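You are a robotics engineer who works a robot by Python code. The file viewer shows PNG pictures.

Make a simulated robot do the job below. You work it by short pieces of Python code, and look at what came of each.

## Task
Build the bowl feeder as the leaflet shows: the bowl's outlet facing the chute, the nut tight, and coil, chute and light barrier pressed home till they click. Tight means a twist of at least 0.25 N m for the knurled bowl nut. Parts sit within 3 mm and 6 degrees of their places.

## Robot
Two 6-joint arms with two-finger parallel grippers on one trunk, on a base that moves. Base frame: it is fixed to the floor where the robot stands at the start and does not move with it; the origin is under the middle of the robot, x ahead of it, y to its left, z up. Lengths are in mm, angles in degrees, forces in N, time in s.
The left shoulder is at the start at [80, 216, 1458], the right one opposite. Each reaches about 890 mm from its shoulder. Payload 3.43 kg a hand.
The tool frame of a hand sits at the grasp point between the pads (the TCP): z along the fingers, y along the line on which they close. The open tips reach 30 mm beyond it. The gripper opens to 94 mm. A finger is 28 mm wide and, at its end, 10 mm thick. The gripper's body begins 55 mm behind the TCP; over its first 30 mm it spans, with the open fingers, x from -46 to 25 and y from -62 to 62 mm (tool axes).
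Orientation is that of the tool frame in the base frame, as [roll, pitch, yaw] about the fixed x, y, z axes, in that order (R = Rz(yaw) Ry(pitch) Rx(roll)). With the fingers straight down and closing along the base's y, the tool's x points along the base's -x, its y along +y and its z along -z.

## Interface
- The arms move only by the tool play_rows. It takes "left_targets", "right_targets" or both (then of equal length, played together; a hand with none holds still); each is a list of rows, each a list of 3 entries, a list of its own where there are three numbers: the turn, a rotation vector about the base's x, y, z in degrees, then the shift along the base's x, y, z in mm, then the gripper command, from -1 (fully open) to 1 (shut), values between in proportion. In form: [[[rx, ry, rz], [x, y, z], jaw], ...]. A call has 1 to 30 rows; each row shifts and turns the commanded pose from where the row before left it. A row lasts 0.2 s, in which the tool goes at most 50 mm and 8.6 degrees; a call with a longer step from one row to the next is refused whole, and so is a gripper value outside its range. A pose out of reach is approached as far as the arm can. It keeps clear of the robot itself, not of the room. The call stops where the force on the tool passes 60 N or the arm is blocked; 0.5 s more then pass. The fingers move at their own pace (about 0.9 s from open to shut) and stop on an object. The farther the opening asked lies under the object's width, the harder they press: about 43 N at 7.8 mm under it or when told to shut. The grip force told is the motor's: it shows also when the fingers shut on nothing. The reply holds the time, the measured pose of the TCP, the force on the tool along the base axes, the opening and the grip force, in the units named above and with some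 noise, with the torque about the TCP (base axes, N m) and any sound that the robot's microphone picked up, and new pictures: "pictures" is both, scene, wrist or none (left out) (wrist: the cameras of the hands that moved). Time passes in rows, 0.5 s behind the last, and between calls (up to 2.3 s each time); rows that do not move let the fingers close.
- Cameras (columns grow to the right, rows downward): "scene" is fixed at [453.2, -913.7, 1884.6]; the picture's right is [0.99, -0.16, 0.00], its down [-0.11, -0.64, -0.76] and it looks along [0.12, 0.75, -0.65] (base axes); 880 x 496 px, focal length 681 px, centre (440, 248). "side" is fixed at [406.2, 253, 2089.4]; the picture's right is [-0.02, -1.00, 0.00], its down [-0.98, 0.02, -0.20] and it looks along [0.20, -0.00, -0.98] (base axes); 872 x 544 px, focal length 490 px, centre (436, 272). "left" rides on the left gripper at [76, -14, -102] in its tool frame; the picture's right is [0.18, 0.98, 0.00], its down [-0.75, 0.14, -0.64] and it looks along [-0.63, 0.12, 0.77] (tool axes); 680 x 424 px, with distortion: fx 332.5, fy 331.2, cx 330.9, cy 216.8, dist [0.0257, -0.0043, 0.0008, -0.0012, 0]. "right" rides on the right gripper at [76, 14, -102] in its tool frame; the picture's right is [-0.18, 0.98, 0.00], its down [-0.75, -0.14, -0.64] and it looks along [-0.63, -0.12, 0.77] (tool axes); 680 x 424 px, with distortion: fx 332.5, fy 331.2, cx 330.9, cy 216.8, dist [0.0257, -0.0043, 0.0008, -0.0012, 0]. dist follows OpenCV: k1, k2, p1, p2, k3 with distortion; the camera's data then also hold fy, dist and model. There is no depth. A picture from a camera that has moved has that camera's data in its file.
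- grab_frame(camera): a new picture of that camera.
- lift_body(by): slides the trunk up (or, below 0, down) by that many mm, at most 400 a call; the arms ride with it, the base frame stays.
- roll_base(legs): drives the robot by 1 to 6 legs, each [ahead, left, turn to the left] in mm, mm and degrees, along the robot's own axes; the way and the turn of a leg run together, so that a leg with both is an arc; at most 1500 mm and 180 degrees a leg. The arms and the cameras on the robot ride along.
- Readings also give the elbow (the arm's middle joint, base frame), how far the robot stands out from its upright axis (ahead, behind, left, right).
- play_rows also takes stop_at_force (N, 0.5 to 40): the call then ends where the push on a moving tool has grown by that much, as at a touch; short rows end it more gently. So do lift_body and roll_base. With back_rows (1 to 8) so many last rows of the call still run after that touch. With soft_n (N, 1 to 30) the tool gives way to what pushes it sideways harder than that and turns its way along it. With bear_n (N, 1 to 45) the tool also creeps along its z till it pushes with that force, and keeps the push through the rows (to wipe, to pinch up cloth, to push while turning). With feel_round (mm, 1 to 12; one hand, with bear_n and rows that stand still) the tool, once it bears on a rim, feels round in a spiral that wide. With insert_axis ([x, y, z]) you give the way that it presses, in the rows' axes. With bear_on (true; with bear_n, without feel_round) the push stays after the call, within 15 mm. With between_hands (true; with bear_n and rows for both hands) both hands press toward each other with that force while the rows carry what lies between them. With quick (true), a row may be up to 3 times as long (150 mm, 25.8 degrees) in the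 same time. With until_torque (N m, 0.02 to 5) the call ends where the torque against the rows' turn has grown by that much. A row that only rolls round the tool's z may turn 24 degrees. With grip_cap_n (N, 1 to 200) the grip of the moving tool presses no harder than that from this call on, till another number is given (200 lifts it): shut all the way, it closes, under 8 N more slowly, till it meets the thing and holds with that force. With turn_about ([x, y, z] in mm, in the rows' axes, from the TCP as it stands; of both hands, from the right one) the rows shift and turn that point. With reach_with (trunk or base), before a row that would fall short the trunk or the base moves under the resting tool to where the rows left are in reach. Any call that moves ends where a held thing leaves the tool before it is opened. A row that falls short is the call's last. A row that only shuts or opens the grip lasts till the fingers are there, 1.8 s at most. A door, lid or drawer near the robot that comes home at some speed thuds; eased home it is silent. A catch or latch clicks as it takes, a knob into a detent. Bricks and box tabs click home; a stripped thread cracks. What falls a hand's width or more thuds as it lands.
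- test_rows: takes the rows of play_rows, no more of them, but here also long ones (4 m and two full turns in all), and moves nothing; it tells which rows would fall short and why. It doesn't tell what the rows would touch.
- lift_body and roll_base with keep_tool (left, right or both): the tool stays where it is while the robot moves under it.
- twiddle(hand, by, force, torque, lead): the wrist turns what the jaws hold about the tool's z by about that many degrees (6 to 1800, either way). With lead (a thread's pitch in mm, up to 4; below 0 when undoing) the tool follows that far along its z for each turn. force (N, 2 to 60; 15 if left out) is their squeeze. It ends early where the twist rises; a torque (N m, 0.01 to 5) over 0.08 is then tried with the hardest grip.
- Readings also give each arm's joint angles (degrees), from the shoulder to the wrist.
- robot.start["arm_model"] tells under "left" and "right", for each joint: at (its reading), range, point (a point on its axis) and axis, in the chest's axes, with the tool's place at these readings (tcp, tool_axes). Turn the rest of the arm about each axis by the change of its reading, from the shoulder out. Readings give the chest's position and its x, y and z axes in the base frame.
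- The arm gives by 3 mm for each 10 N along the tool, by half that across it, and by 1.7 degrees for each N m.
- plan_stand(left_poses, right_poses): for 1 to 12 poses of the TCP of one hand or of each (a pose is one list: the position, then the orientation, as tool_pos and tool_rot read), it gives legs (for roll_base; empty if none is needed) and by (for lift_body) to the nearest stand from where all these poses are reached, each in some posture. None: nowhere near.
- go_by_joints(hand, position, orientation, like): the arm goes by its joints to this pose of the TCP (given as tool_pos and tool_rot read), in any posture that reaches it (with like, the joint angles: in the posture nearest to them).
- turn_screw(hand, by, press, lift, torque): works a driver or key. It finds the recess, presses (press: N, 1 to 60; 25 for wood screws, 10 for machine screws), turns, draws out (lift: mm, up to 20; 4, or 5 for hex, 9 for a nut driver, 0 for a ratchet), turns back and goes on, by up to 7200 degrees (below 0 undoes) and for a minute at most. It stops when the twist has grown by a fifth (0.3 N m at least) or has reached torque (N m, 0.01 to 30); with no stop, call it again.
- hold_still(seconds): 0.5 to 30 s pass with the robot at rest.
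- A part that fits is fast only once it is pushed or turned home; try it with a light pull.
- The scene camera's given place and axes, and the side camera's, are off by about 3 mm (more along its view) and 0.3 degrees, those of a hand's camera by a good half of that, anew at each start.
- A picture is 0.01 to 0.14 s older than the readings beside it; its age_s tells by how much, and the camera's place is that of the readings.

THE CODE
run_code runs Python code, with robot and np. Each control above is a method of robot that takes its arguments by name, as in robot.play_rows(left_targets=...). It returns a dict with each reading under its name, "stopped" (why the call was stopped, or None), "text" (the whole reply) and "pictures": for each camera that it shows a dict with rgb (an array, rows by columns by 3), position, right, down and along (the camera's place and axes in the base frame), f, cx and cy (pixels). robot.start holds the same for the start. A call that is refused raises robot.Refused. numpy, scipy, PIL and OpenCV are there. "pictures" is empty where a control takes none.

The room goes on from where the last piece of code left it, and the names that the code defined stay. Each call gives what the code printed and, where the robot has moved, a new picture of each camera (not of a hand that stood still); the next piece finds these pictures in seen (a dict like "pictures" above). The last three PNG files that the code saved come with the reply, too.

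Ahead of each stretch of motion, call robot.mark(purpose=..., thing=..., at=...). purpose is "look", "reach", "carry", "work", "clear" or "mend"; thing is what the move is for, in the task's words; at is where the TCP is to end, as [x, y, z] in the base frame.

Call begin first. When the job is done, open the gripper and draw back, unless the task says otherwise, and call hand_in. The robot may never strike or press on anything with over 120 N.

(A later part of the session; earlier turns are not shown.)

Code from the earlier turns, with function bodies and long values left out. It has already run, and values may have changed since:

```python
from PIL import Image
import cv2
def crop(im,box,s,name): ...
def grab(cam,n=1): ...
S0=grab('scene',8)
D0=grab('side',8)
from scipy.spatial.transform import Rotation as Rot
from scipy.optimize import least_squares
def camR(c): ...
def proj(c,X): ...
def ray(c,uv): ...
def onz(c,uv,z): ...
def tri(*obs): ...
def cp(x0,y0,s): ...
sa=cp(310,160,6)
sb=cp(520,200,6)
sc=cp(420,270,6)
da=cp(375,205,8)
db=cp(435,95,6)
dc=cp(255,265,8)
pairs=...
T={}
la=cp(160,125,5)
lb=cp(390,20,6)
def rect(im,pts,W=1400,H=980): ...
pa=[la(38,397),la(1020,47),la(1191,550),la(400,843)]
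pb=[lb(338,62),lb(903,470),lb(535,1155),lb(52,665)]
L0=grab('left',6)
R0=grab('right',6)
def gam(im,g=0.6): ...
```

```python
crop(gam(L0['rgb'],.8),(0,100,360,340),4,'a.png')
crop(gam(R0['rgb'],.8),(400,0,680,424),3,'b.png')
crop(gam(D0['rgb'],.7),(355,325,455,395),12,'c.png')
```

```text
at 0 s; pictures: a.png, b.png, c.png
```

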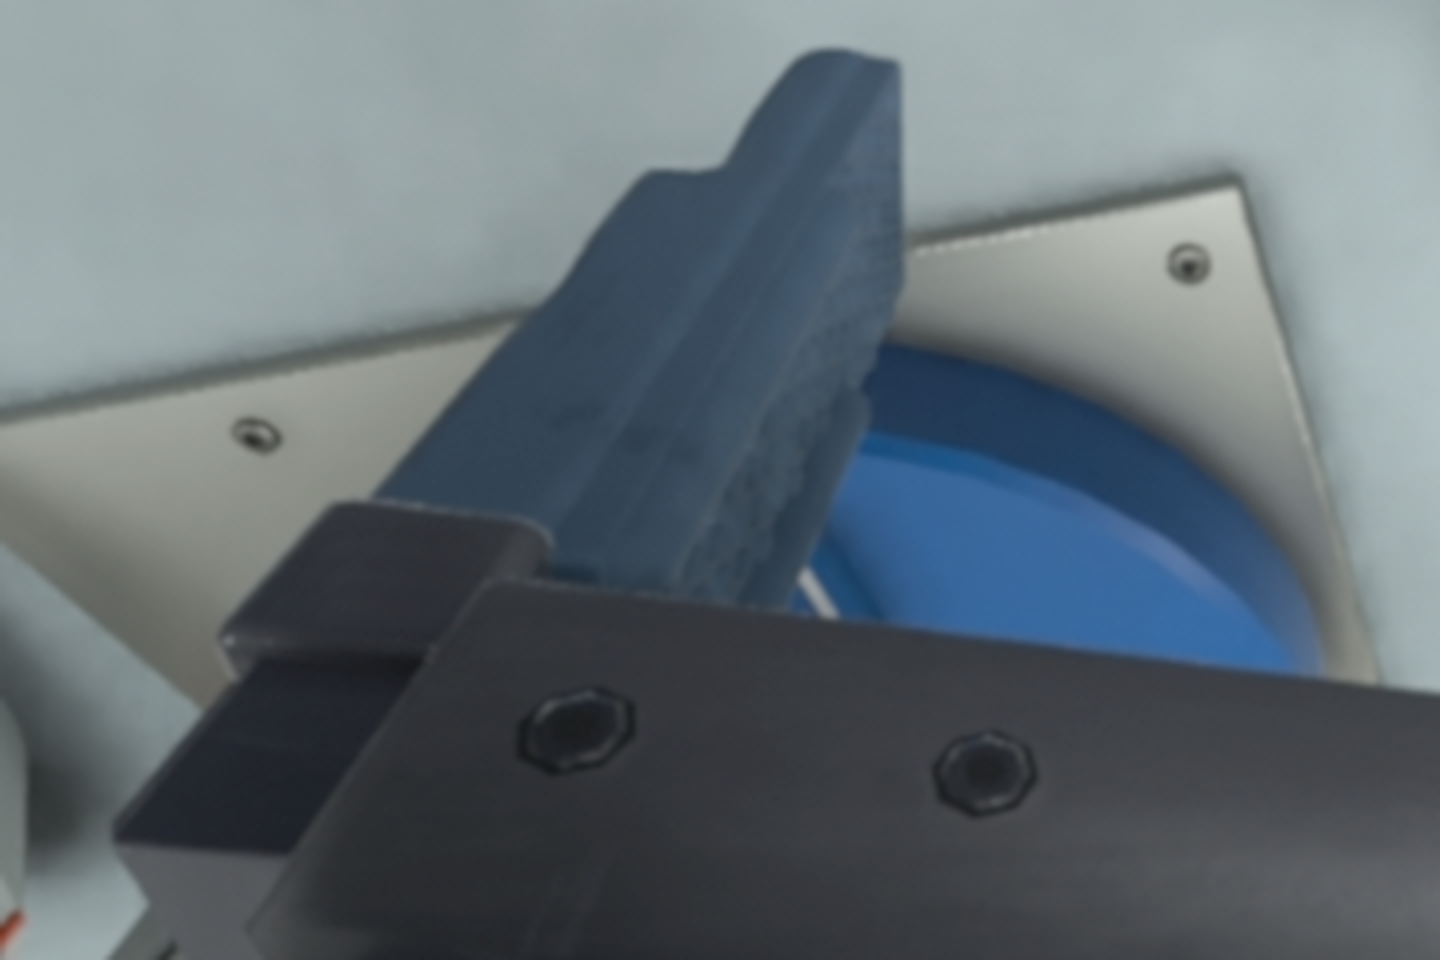

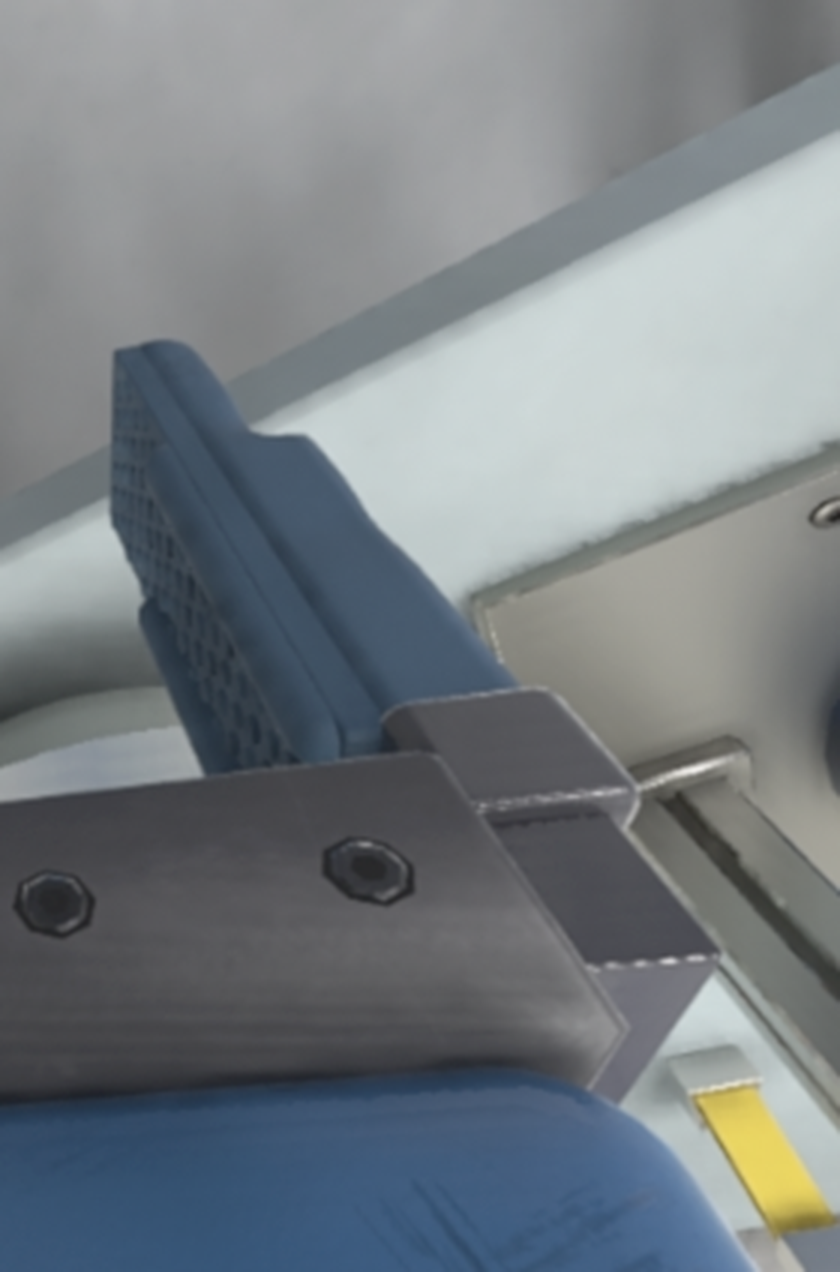

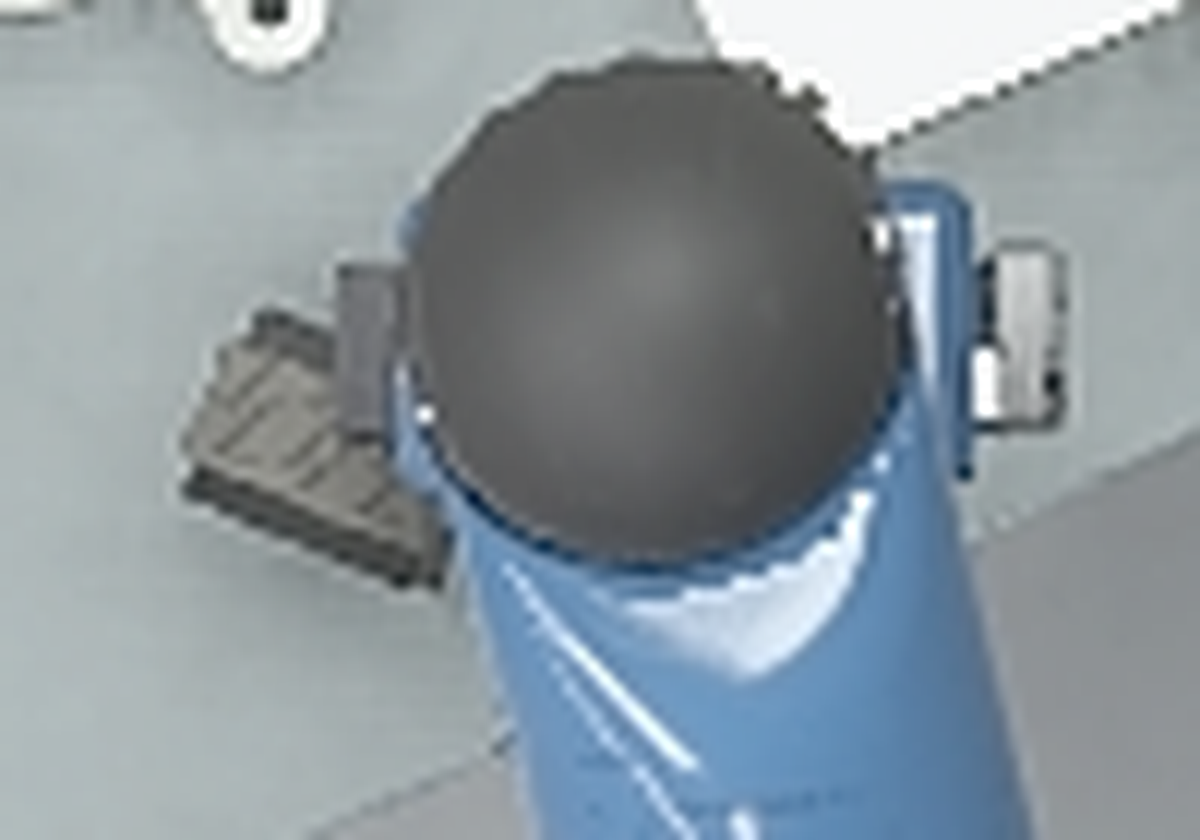

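```python
r=robot.grab_frame(camera='left'); print(r.keys()); print(r['text'])
def Rrpy(a): return Rot.from_euler('xyz',a,degrees=True).as_matrix()
st=robot.start
for h,c in (('left',L0),('right',R0)):
    Rt=np.array(st['arm_model'][h]['tool_axes']).T
    Rc=np.array(st['chest axes']).T
    Rt=Rc@Rt
    print(h,Rt.T@(c['position']-st[h+'_tool_pos']), Rt.T@(c['position']-(Rc@np.array(st['arm_model'][h]['tcp'])+st['chest position'])))
    print(np.round(camR(c)@Rt,4).tolist())
crop(gam(L0['rgb'],.7),(320,100,680,400),4,'a.png')
crop(gam(R0['rgb'],.7),(0,130,300,424),4,'b.png')
```

```text
dict_keys(['stopped', 'text', 'taken', 'pictures'])
taken
left [  74.95  -14.14 -102.89] [  74.46  -13.64 -101.58]
[[0.1849, 0.9828, -0.0007], [-0.7531, 0.1412, -0.6426], [-0.6315, 0.1193, 0.7662]]
right [  75.89   13.4  -102.31] [  75.    14.4 -101.3]
[[-0.1831, 0.9831, 0.0009], [-0.7542, -0.1399, -0.6416], [-0.6306, -0.1182, 0.7671]]
at 0 s; pictures: a.png, b.png
```

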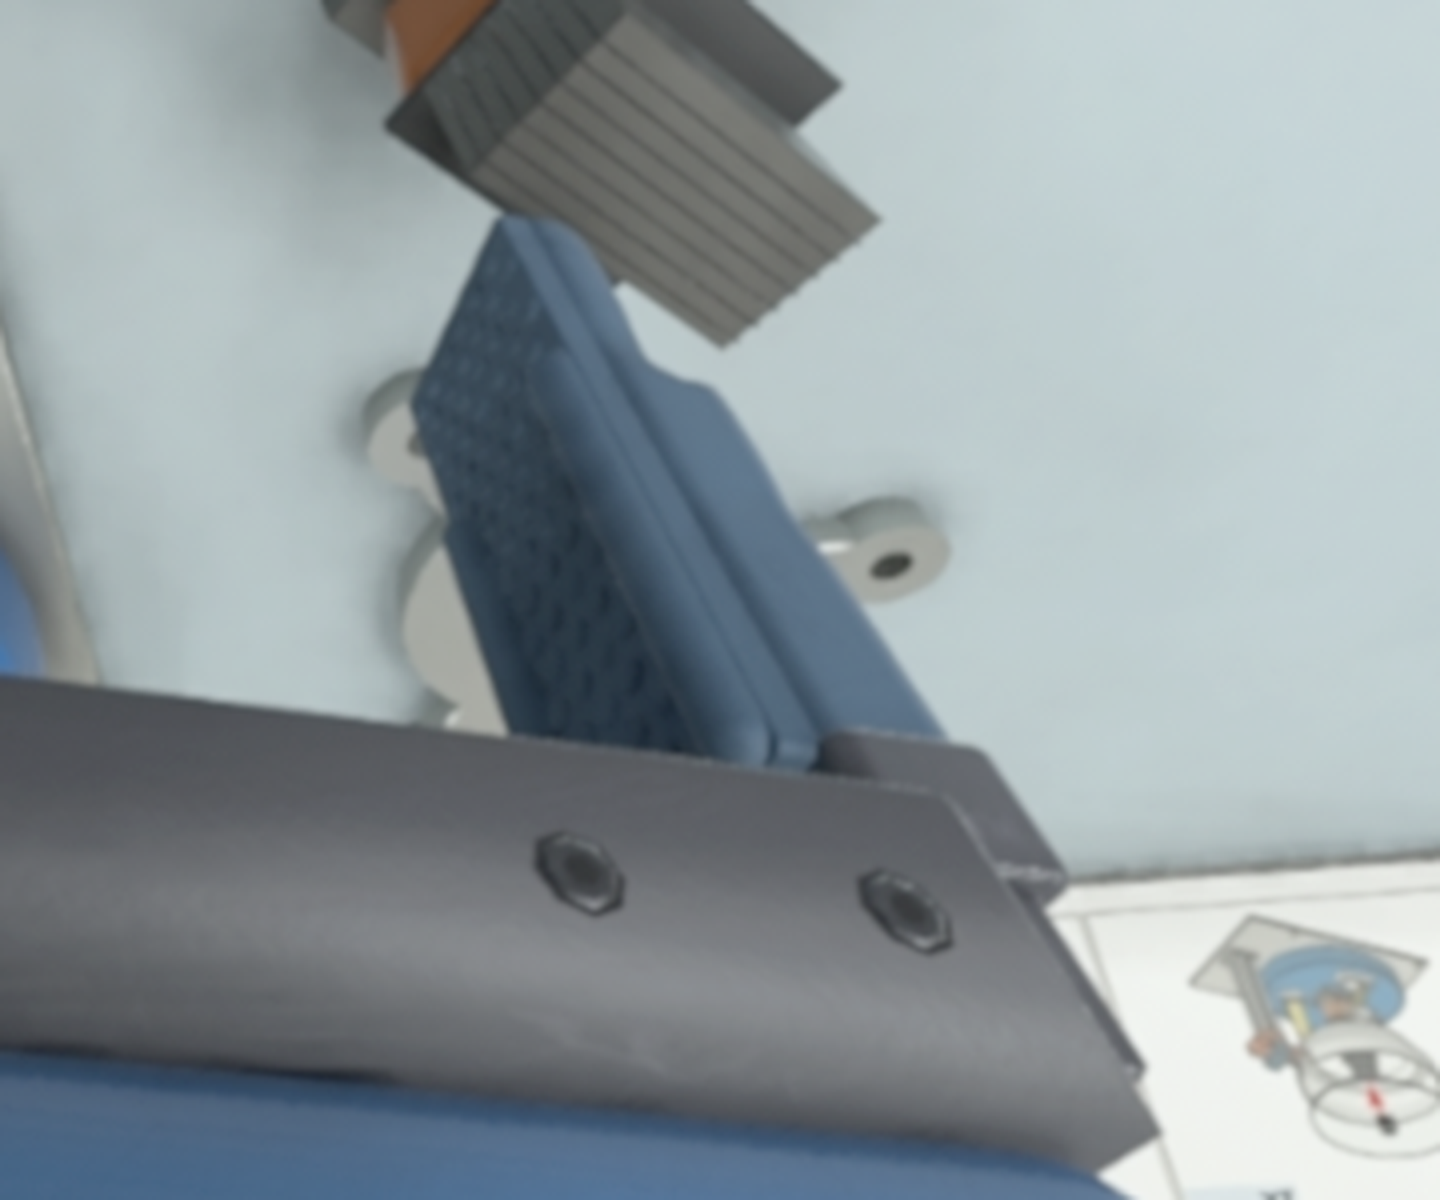

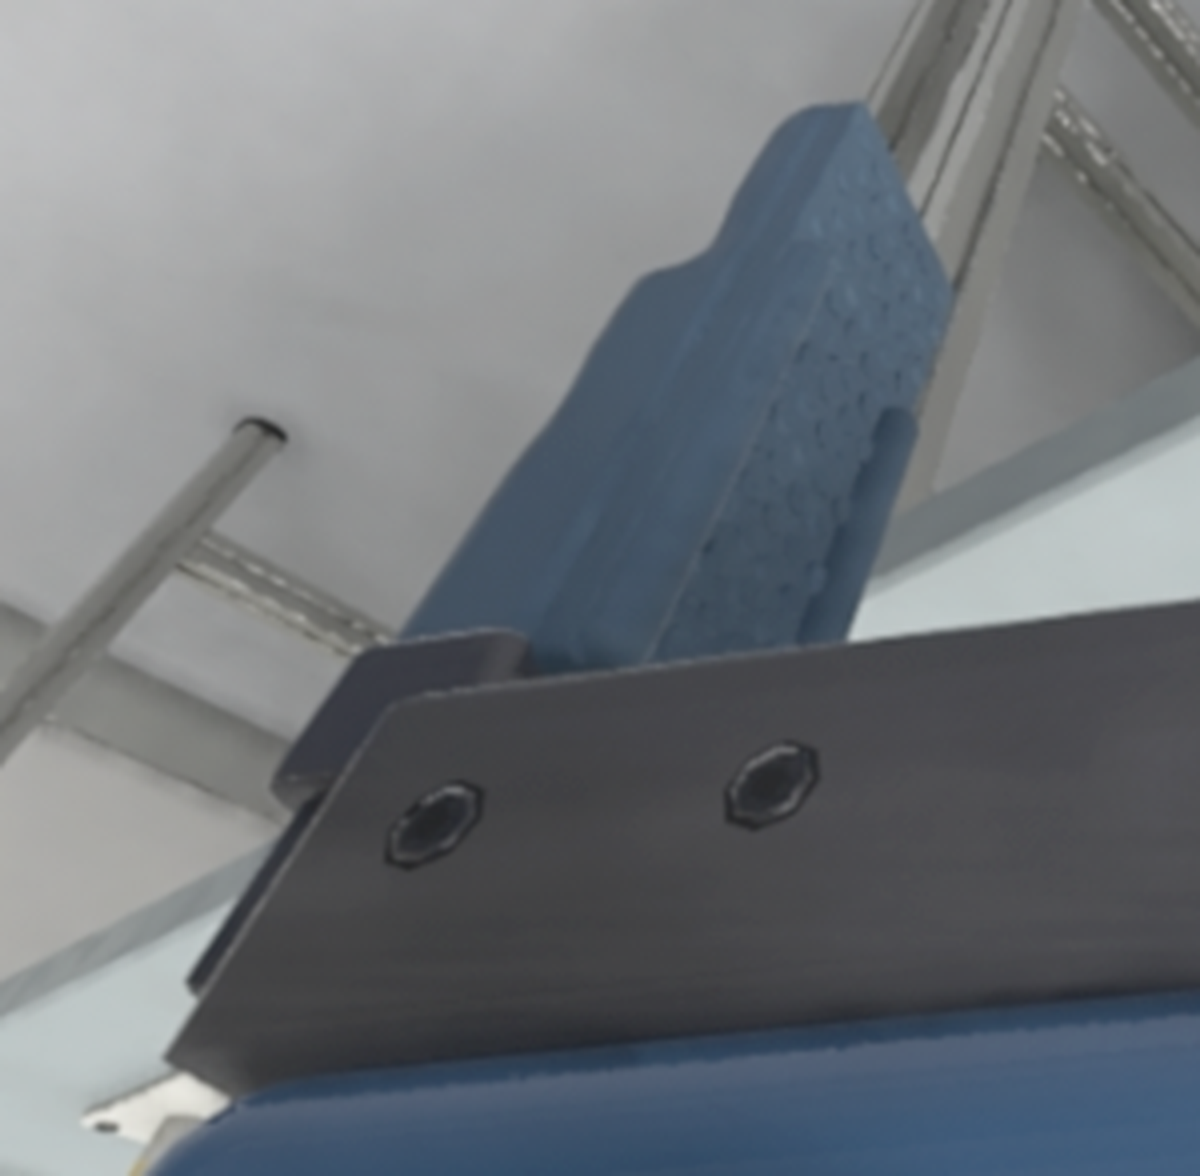

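```python
def mount(h):
    s=-1 if h=='left' else 1
    p=np.array([75.6,s*14.15,-102.2]); a=np.array([-0.6310,-s*0.1182,0.7667]); a/=np.linalg.norm(a)
    r=np.cross(a,[0,0,1.]); r/=np.linalg.norm(r); d=np.cross(a,r)
    return p,np.array([r,d,a])
print(mount('left'),mount('right'))
def toolpose(c,h):
    p,M=mount(h); Rt=camR(c).T@M; return c['position']-Rt@p,Rt
def toolcam(h):
    p,M=mount(h); c={k:L0[k] for k in('f','cx','cy','fy','dist')}; c.update(position=p,right=M[0],down=M[1],along=M[2],cam=h); return c
S0['cam']='scene';D0['cam']='side';L0['cam']='left';R0['cam']='right'
CAL={k:np.zeros(6) for k in('scene','side','left','right')}
def cor(c,cal=None):
    d=(cal or CAL)[c['cam']]; M=camR(c); o=dict(c); o['position']=c['position']+M.T@d[:3]
    M2=Rot.from_rotvec(np.radians(d[3:])).as_matrix()@M; o['right'],o['down'],o['along']=M2; return o
l1=cp(0,100,4); l2=cp(320,100,4); r1=cp(0,130,4); r2=cp(400,0,3)
G={'left':[l1(577,729),l1(985,773),l2(579,872),l2(906,911),l1(900,62),l1(903,297),l2(503,217),l2(411,405)],
   'right':[r1(434,824),r1(771,785),r2(55,903),r2(368,870),r1(862,103),r1(952,292),r2(114,351),r2(111,525)]}
def gpts(g):
    x,z,a,b,w,zt,yt=g
    return np.array([[x,-a,z],[x,-b,z],[x,b,z],[x,a,z],[w,-yt,zt],[-w,-yt,zt],[w,yt,zt],[-w,yt,zt]])
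def gres(g,cal):
    r=[]
    for h in G: r+=list(((proj(cor(toolcam(h),cal),gpts(g))-G[h])/np.array([.3]*4+[.6]*4)[:,None]).ravel())
    return r+[(g[5]-30)/1.,(g[6]-47.1)/.4]
def f(x):
    cal={'left':x[:6],'right':x[6:12]}
    return np.r_[gres(x[12:],cal),x[:12]/np.tile([1.2,1.2,1.8,.15,.15,.15],2)]
s=least_squares(f,np.r_[np.zeros(12),20,-60,45,22,11,30,47]); print(s.x,s.fun)
g0=s.x[12:]; CAL['left']=s.x[:6]; CAL['right']=s.x[6:12]
print(np.sqrt(np.diag(np.linalg.inv(s.jac.T@s.jac))))
```

```text
(array([  75.6 ,  -14.15, -102.2 ]), array([[ 0.18,  0.98, -0.  ],
       [-0.75,  0.14, -0.64],
       [-0.63,  0.12,  0.77]])) (array([  75.6 ,   14.15, -102.2 ]), array([[-0.18,  0.98,  0.  ],
       [-0.75, -0.14, -0.64],
       [-0.63, -0.12,  0.77]]))
[ -0.94  -0.75  -0.23  -0.05   0.08  -0.02   0.97  -1.76   1.55  -0.04  -0.04   0.03  24.19 -64.03  38.91  21.36  13.76  28.57  47.44] [ 0.37  0.48 -0.64 -0.12  0.23 -0.12  0.15 -0.2  -0.07  0.63  0.69 -2.88 -1.1  -0.49 -0.12  2.26 -0.22  0.06  0.47 -0.52 -0.36 -0.02  0.18  0.35
 -0.47 -0.77  0.25  2.31  0.28  0.11 -0.26 -1.38 -1.43  0.84 -0.79 -0.62 -0.13 -0.36  0.54 -0.14  0.81 -1.46  0.86 -0.24 -0.26  0.17]
[0.24 0.51 0.93 0.11 0.09 0.05 0.24 0.51 0.92 0.11 0.09 0.05 0.53 0.85 0.44 0.24 0.14 0.79 0.31]
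at 0 s; pictures: none, as the robot has not moved
```

```python
OBS={}
def add(name,c,uv,sg=0.4): OBS.setdefault(name,[]).append((c,np.array(uv,float),sg))
for k,(a,b) in pairs.items():
    sg=0.25 if ('hole' in k or 'screw' in k or k in('nut','lid')) else 0.5
    add(k,S0,a,sg); add(k,D0,b,sg)
add('plate screw near',L0,l1(257,436),.5); add('plate screw near',R0,r2(833,513),1.0)
add('sp hole2',L0,l2(891,565),.4); add('sp hole3',L0,l2(426,440),1.2)
add('plate c near',R0,r2(482,607),.8)
add('plate c nl',L0,l1(1240,186),.6); add('plate c nl',D0,(355+250/12*0+0,0),1e3); OBS.pop('plate c nl')
for i,(a,b) in enumerate(zip(pa,pb)): add('leaf%d'%i,D0,a,.7); add('leaf%d'%i,S0,b,.7)
EXTRA=[]
def BA(verbose=True):
    global g0
    names=[k for k in OBS if len(OBS[k])>1]; cams=list(CAL)
    X0=[tri(*[(cor(c),uv) for c,uv,_ in OBS[k]])[0] for k in names]
    views={id(c):c for k in names for c,_,_ in OBS[k]}
    idx={v:[(i,uv,sg) for i,k in enumerate(names) for c,uv,sg in OBS[k] if id(c)==v] for v in views}
    idx={v:(np.array([a[0] for a in l]),np.array([a[1] for a in l]),np.array([a[2] for a in l])) for v,l in idx.items()}
    pri=np.r_[[3,3,5,.25,.25,.25]*2,[1.5,1.5,2.2,.15,.15,.15]*2]
    def f(x):
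        cal={k:x[6*i:6*i+6] for i,k in enumerate(cams)}; X=x[31:].reshape(-1,3)
        r=[x[:24]/pri,gres(x[24:31],cal)]
        for v,c in views.items():
            i,uv,sg=idx[v]; r.append(((proj(cor(c,cal),X[i])-uv)/sg[:,None]).ravel())
        Pd=dict(zip(names,X))
        for e in EXTRA: r.append(np.atleast_1d(e(Pd)))
        return np.concatenate(r)
    s=least_squares(f,np.r_[np.concatenate([CAL[k] for k in cams]),g0,np.ravel(X0)],loss='soft_l1',f_scale=2)
    for i,k in enumerate(cams): CAL[k]=s.x[6*i:6*i+6]
    g0=s.x[24:31]; sd=np.sqrt(np.diag(np.linalg.inv(s.jac.T@s.jac)))
    W=dict(zip(names,s.x[31:].reshape(-1,3))); SD=dict(zip(names,sd[31:].reshape(-1,3)))
    for i,k in enumerate(cams): print(k,CAL[k],sd[6*i:6*i+6])
    print('g',g0)
    if verbose:
        for k in names:
            if verbose is True or any(v in k for v in verbose): print(k,W[k],SD[k],' '.join('%s%.1f'%(c['cam'][:2],np.linalg.norm(proj(cor(c),W[k])-uv)) for c,uv,_ in OBS[k]))
    return W
def samez(*ks,sg=.2): return lambda P:[(P[k][2]-P[ks[0]][2])/sg for k in ks[1:]]
EXTRA+= [samez('sp hole1','sp hole2','sp hole3'),samez('plate screw far','plate screw near'),samez('plate c far','plate c near'),samez('pin1','pin2','pin3'),samez('leaf0','leaf1'),samez('coilseat 1','coilseat 2','coilseat 3','coilseat 4')]
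W=BA()
lc=cp(380,30,5)
def Rz(a): return Rot.from_euler('z',a,degrees=True).as_matrix()
def coilpts(p):
    x,y,yaw,z0,a,b,hf,c,d,zt,e,g,zf=p
    L=[[-c,d,zt],[c,d,zt],[c,-d,zt],[-c,-d,zt],[-e,g,zf],[e,g,zf],[-e,-g,zf],[-a,b,0],[-a,b,hf],[-a,-b,0],[-a,-b,hf]]
    return np.array(L)@Rz(yaw).T+[x,y,z0]
uv=np.array([lc(*q) for q in[(487,362),(803,626),(604,786),(289,573),(460,205),(754,456),(181,508),(323,73),(343,98),(100,347),(115,372)]])
for z0 in (884,887,890):
    s=least_squares(lambda p:np.r_[(proj(cor(L0),coilpts(p))-uv).ravel(),(p[3]-z0)*10],[440,380,65,886,25,20,5,22,12,70,25,20,50]); print(s.x,np.abs(s.fun).max(), (proj(cor(D0),coilpts(s.x)[[1,2,4,5]])-[355,325]).ravel()*12)
```

```text
scene [ 0.2   0.98  4.01  0.17 -0.24 -0.06] [2.51 2.48 3.36 0.1  0.1  0.13]
side [ 0.55 -0.69  2.94 -0.07 -0.02  0.01] [2.58 2.48 2.6  0.12 0.12 0.12]
left [-1.07 -0.79 -0.19 -0.06  0.03 -0.01] [0.24 0.67 1.12 0.12 0.09 0.05]
right [ 1.12 -1.86  1.61  0.01  0.02 -0.01] [0.24 0.67 1.11 0.12 0.09 0.05]
g [ 24.   -63.83  39.06  21.45  13.75  28.58  47.43]
sp hole1 [632.4  435.96 889.22] [1.28 1.17 1.67] sc0.2 si0.1
sp hole2 [542.17 504.53 889.19] [1.1  1.24 1.67] sc0.2 si0.2 le0.1
sp hole3 [527.29 392.07 889.23] [1.07 1.02 1.67] sc0.1 si0.1 le0.6
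sp stud [567.12 444.33 917.86] [1.4  1.72 2.51] sc0.2 si0.2
plate screw far [759.94 178.7  887.9 ] [1.28 0.88 1.36] sc0.2 si0.1
plate screw near [580.77 103.89 887.93] [0.9  0.46 1.34] sc0.0 si0.2 le0.3 ri0.9
plate c far [800.21 115.17 884.75] [1.59 1.34 1.67] sc0.2 si0.2
plate c near [598.73  31.1  884.74] [1.18 0.84 1.66] sc0.2 si0.2 ri0.4
coilseat 1 [642.88 266.89 926.72] [1.34 1.29 1.65] sc0.3 si0.2
coilseat 2 [666.38 212.03 926.72] [1.35 1.23 1.66] sc0.0 si0.0
coilseat 3 [621.72 192.9  926.71] [1.4  1.21 1.66] sc0.5 si0.6
coilseat 4 [597.69 247.6  926.71] [1.36 1.24 1.66] sc0.4 si0.5
pin1 [901.64 191.08 965.53] [1.74 1.38 1.8 ] sc0.3 si0.2
pin2 [979.93 140.14 965.52] [1.91 1.46 1.8 ] sc0.3 si0.4
pin3 [1035.64  100.28  965.53] [2.01 1.52 1.8 ] sc0.2 si0.2
nut [899.27  55.55 906.63] [1.56 1.1  1.74] sc0.1 si0.1
lid [1014.76  -92.41  907.69] [1.88 1.37 1.88] sc0.2 si0.3
bowl red1 [714.28  35.68 938.77] [1.43 1.27 2.08] sc0.3 si0.4
bowl red2 [749.48  18.03 940.34] [1.51 1.3  2.08] sc0.4 si0.5
bowl hex [691.96 -64.68 894.34] [1.41 1.3  2.15] sc0.0 si0.0
chute a [ 814.93 -218.78  907.55] [1.69 1.49 2.2 ] sc0.2 si0.3
chute b [ 820.52 -251.02  911.95] [1.72 1.52 2.2 ] sc0.2 si0.3
chute c [ 750.9  -268.04  908.59] [1.64 1.48 2.19] sc0.4 si0.6
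post [ 688.3    99.17 1034.13] [1.37 1.22 1.92] sc0.4 si0.5
leaf0 [ 756.28  786.04 1145.33] [2.28 2.56 2.26] si0.2 sc0.3
leaf1 [ 899.97  390.96 1145.33] [2.12 1.86 2.25] si0.2 sc0.2
leaf2 [759.32 340.28 882.02] [2.04 2.08 3.16] si0.6 sc0.6
leaf3 [614.71 732.6  887.34] [2.08 3.23 3.9 ] si0.1 sc0.1
[438.08 374.42  66.62 884.    25.8   19.28   9.51  23.26  11.94  70.48  23.41  19.34  44.98] 0.8846400607229441 [183.44 455.41 233.86 336.99 407.37 587.2  184.64 494.22]
[437.19 373.16  66.62 887.    25.44  19.02   9.38  22.94  11.78  69.51  23.09  19.07  44.36] 0.8846400239799834 [190.62 459.61 240.41 342.57 411.79 589.77 191.65 497.87]
[436.31 371.9   66.62 890.    25.09  18.75   9.25  22.62  11.61  68.53  22.76  18.81  43.73] 0.8846399887396217 [197.82 463.82 246.98 348.18 416.23 592.36 198.7  501.54]
at 0 s; pictures: none, as the robot has not moved
```

```python
RD=np.diag([-1.,1,-1])
def Rpsi(psi,tilt=0): return Rz(psi)@Rot.from_euler('y',-tilt,degrees=True).as_matrix()@RD
def psi_of(R): return np.degrees(np.arctan2(-R[0,1],R[1,1]))
def look(cam,n=4):
    c=grab(cam,n); c['cam']=cam; c.pop('all'); return c
def pose(h): return toolpose(robot.grab_frame(camera=h)['pictures'][h],h)
JAW={'left':-1.,'right':-1.}
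def jw(w): return float(np.clip(1-w/47.,-1,1))
LOG=[]
def show(r,hs):
    global LAST; LAST=r
    for h in hs:
        p,R=pose(h); LOG.append((h,r[h+'_tool_pos'],r[h+'_tool_rot'],p,R))
        print(h,'cam-pose',p,'psi %.2f'%psi_of(R),'zax',np.degrees(R[:2,2]),'| read',r[h+'_tool_pos'],'F',r[h+'_contact_force'],'T',r[h+'_torque'],'w',r[h+'_width'],'g',r[h+'_grasp_force'],'q',r[h+'_joint angles'])
    extra=[l for l in r['text'].split('\n') if not l.startswith(('left_','right_','chest','stands','robot x','trunk','time'))]
    print('t',r['time'],'stopped',r['stopped'],'chest',r['chest position'],extra)
def mkrows(h,wps,step=40,rstep=8,start=None,blend=25,ease=True,n=None):
    """wps: list of (pos, R or psi or None, jaw or None); rounded corners, eased ends"""
    p,R=start or pose(h); j=JAW[h]; Ps=[p];Rs=[R];Js=[j]
    for q,Rq,jq in wps:
        q=np.array(q,float); Rq=Rs[-1] if Rq is None else (Rpsi(Rq) if np.isscalar(Rq) else Rq); jq=Js[-1] if jq is None else jq
        p,R,j=Ps[-1],Rs[-1],Js[-1]; rv=Rot.from_matrix(Rq@R.T).as_rotvec()
        m=max(2,int(max(np.linalg.norm(q-p),np.degrees(np.linalg.norm(rv))*step/rstep)))
        for t in np.arange(1,m+1)/m: Ps.append(p+(q-p)*t);Rs.append(Rot.from_rotvec(rv*t).as_matrix()@R);Js.append(j+(jq-j)*t)
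    Ps=np.array(Ps); N=len(Ps)-1; Q=Ps.copy()
    for i in range(N+1):
        k=min(blend,i,N-i); Q[i]=Ps[i-k:i+k+1].mean(0)
    if n is None: n=int(np.ceil(N/step+(1.0 if ease else 0)))
    w=np.ones(n)
    if ease and n>2: w[0]=w[-1]=.5
    ii=np.r_[0,np.round(np.cumsum(w)/w.sum()*N)].astype(int)
    return [[np.degrees(Rot.from_matrix(Rs[b]@Rs[a].T).as_rotvec()).tolist(),(Q[b]-Q[a]).tolist(),float(np.clip(Js[b],-1,1))] for a,b in zip(ii[:-1],ii[1:])]
def play(h,rows,**kw):
    for i in range(0,len(rows),30):
        r=robot.play_rows(**{h+'_targets':rows[i:i+30]},**kw); JAW[h]=rows[i:i+30][-1][2]
        if r['stopped']: break
    show(r,[h]); return r
def test(h,rows):
    r=robot.test_rows(**{h+'_targets':rows[:30]}); print(len(rows),'rows:',r['text']); return r
def still(j,n=1): return [[[0,0,0],[0,0,0],j] for i in range(n)]
rows=mkrows('left',[([439.3,376.1,994],66.6,jw(56))])
t=test('left',rows); print({k:v for k,v in t.items() if k!='text'})
```

```text
10 rows: every row is in reach
{'stopped': None, 'every row is in reach': '', 'pictures': {}}
at 0 s; pictures: scene, side
```

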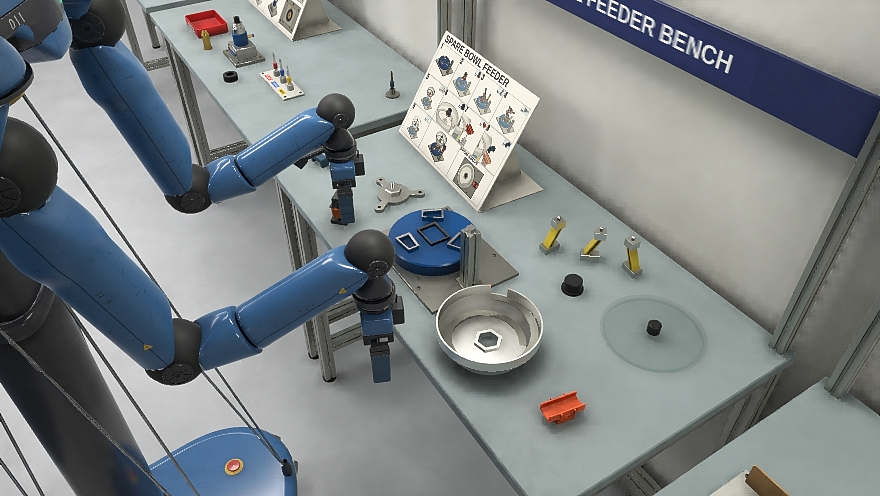

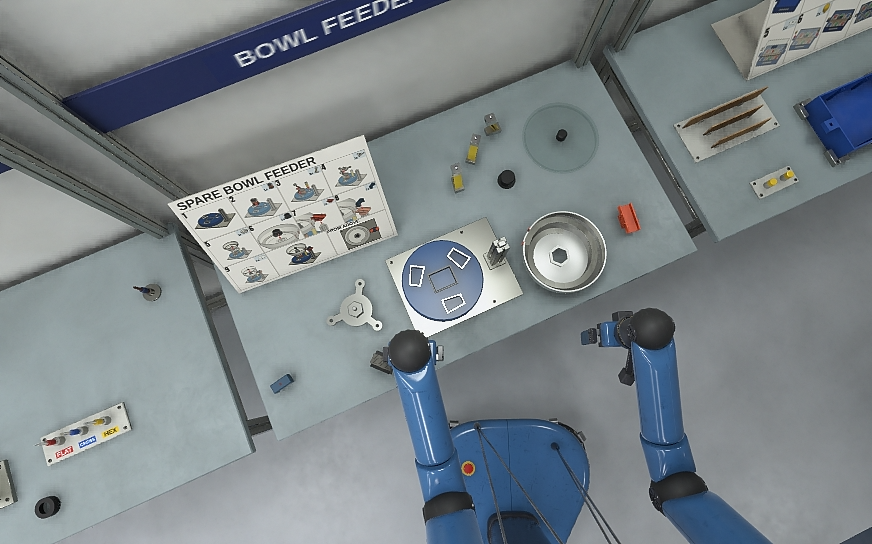

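```python
robot.mark(purpose='reach',thing='coil',at=[439,376,959])
play('left',rows)
L1=look('left'); S1=look('scene'); D1=look('side')
def view(c,box,s,name,g=.7,pts=None,lines=None):
    im=Image.fromarray(gam(c['rgb'],g)).crop(box); im=np.array(im.resize((int(im.width*s),int(im.height*s)),Image.BICUBIC))
    f=lambda X: np.round((proj(cor(c),X)-box[:2])*s-.5).astype(int)
    for l in (lines or []): cv2.polylines(im,[f(np.array(l)).astype(np.int32)],True,(255,0,255),1,cv2.LINE_AA)
    if pts is not None:
        for q in f(np.array(pts)): cv2.drawMarker(im,(int(q[0]),int(q[1])),(255,0,0),cv2.MARKER_CROSS,9,1)
    Image.fromarray(im).save(name)
s=least_squares(lambda p:np.r_[(proj(cor(L0),coilpts(p))-uv).ravel(),(p[3]-880)*10],[440,380,65,886,25,20,5,22,12,70,25,20,50]); pc=s.x; print(pc)
view(L1,(200,40,480,280),5,'a.png',pts=coilpts(pc))
```

```text
left cam-pose [440.88 376.41 994.06] psi 66.52 zax [0.13 0.02] | read [439.5, 375.4, 993.2] F [0.2, 0.2, 0.6] T [0.01, 0.02, 0.05] w 55.0 g 0.2 q [24.1, 8.2, 0.0, 105.6, 0.1, -113.6, 42.5]
t 2.7 stopped None chest [-0.4, -0.3, 1458.5] ["left joints allow a turn about the tool's z of: [210.0, -130.0]"]
[439.26 376.1   66.62 880.    26.28  19.64   9.69  23.69  12.16  71.79  23.84  19.7   45.81]
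at 3 s; pictures: scene, left, side, a.png
```

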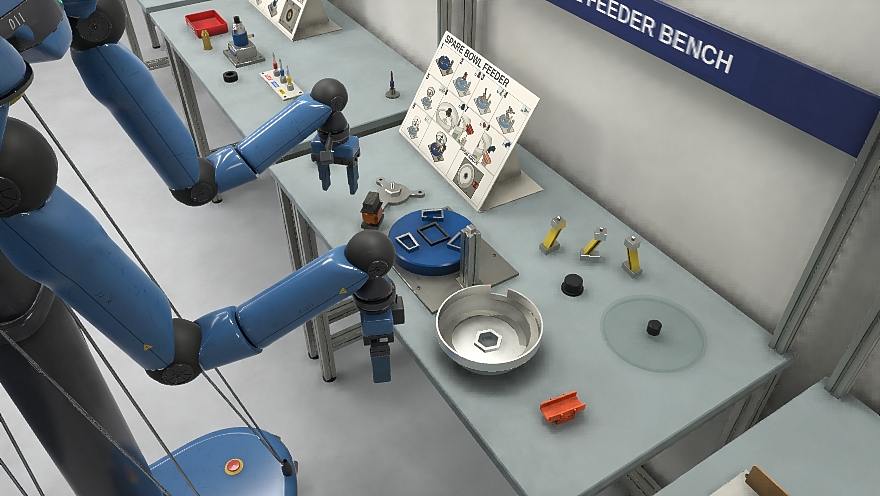

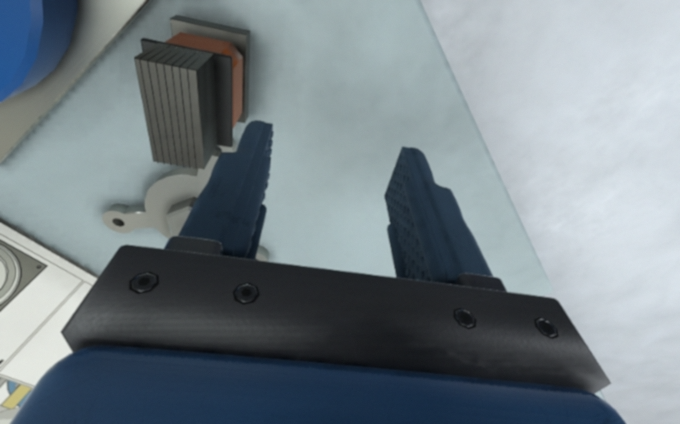

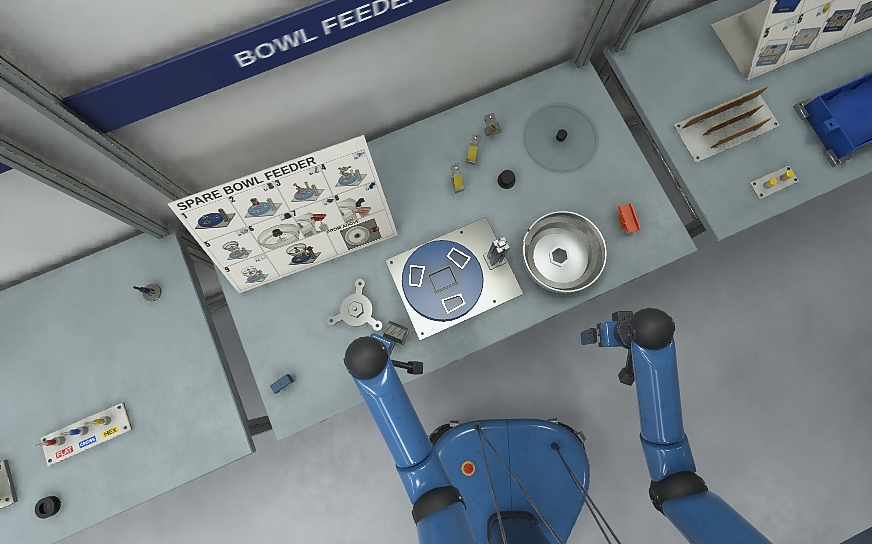

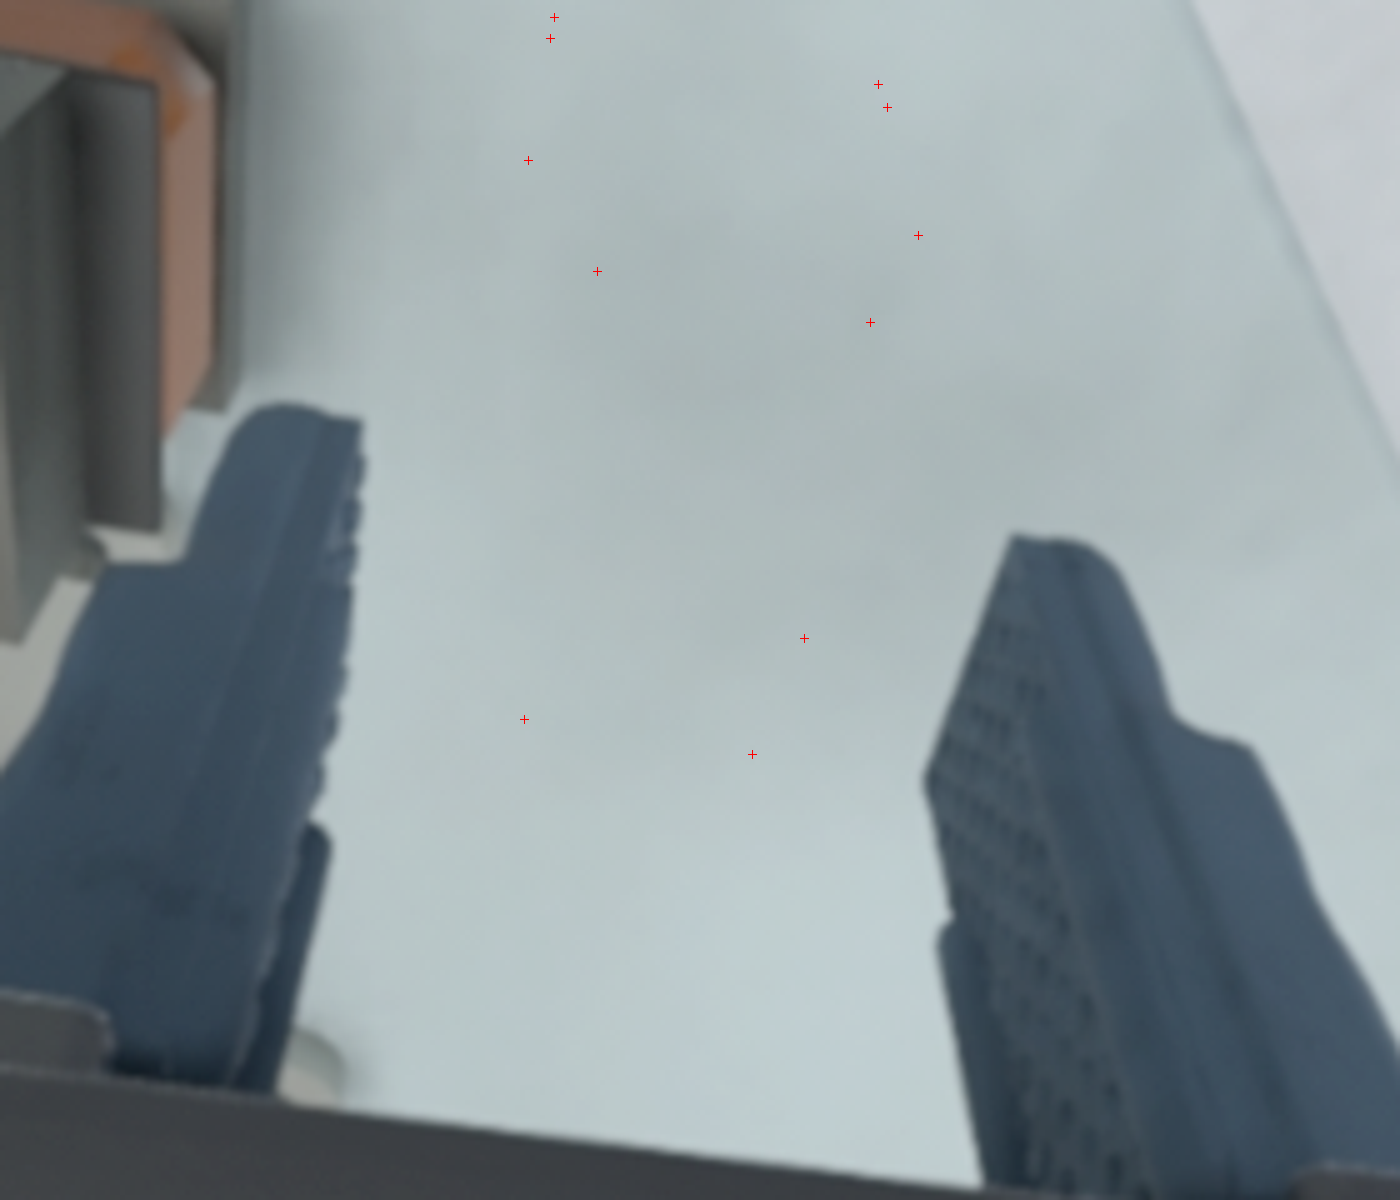

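```python
print(pose('left')[0],L1['position'],seen['left']['position'])
L1b=look('left'); print(np.abs(L1b['rgb'].astype(float)-L1['rgb']).mean())
view(L1,(110,0,290,190),6,'a.png')
view(L1,(0,100,280,424),4,'b.png',g=.9)
view(D1,(315,265,435,365),11,'c.png')
```

```text
[440.88 376.41 994.06] [ 423.5  301.4 1096.2] [ 423.5  301.4 1096.2]
7.454879994450611
at 3 s; pictures: a.png, b.png, c.png
```

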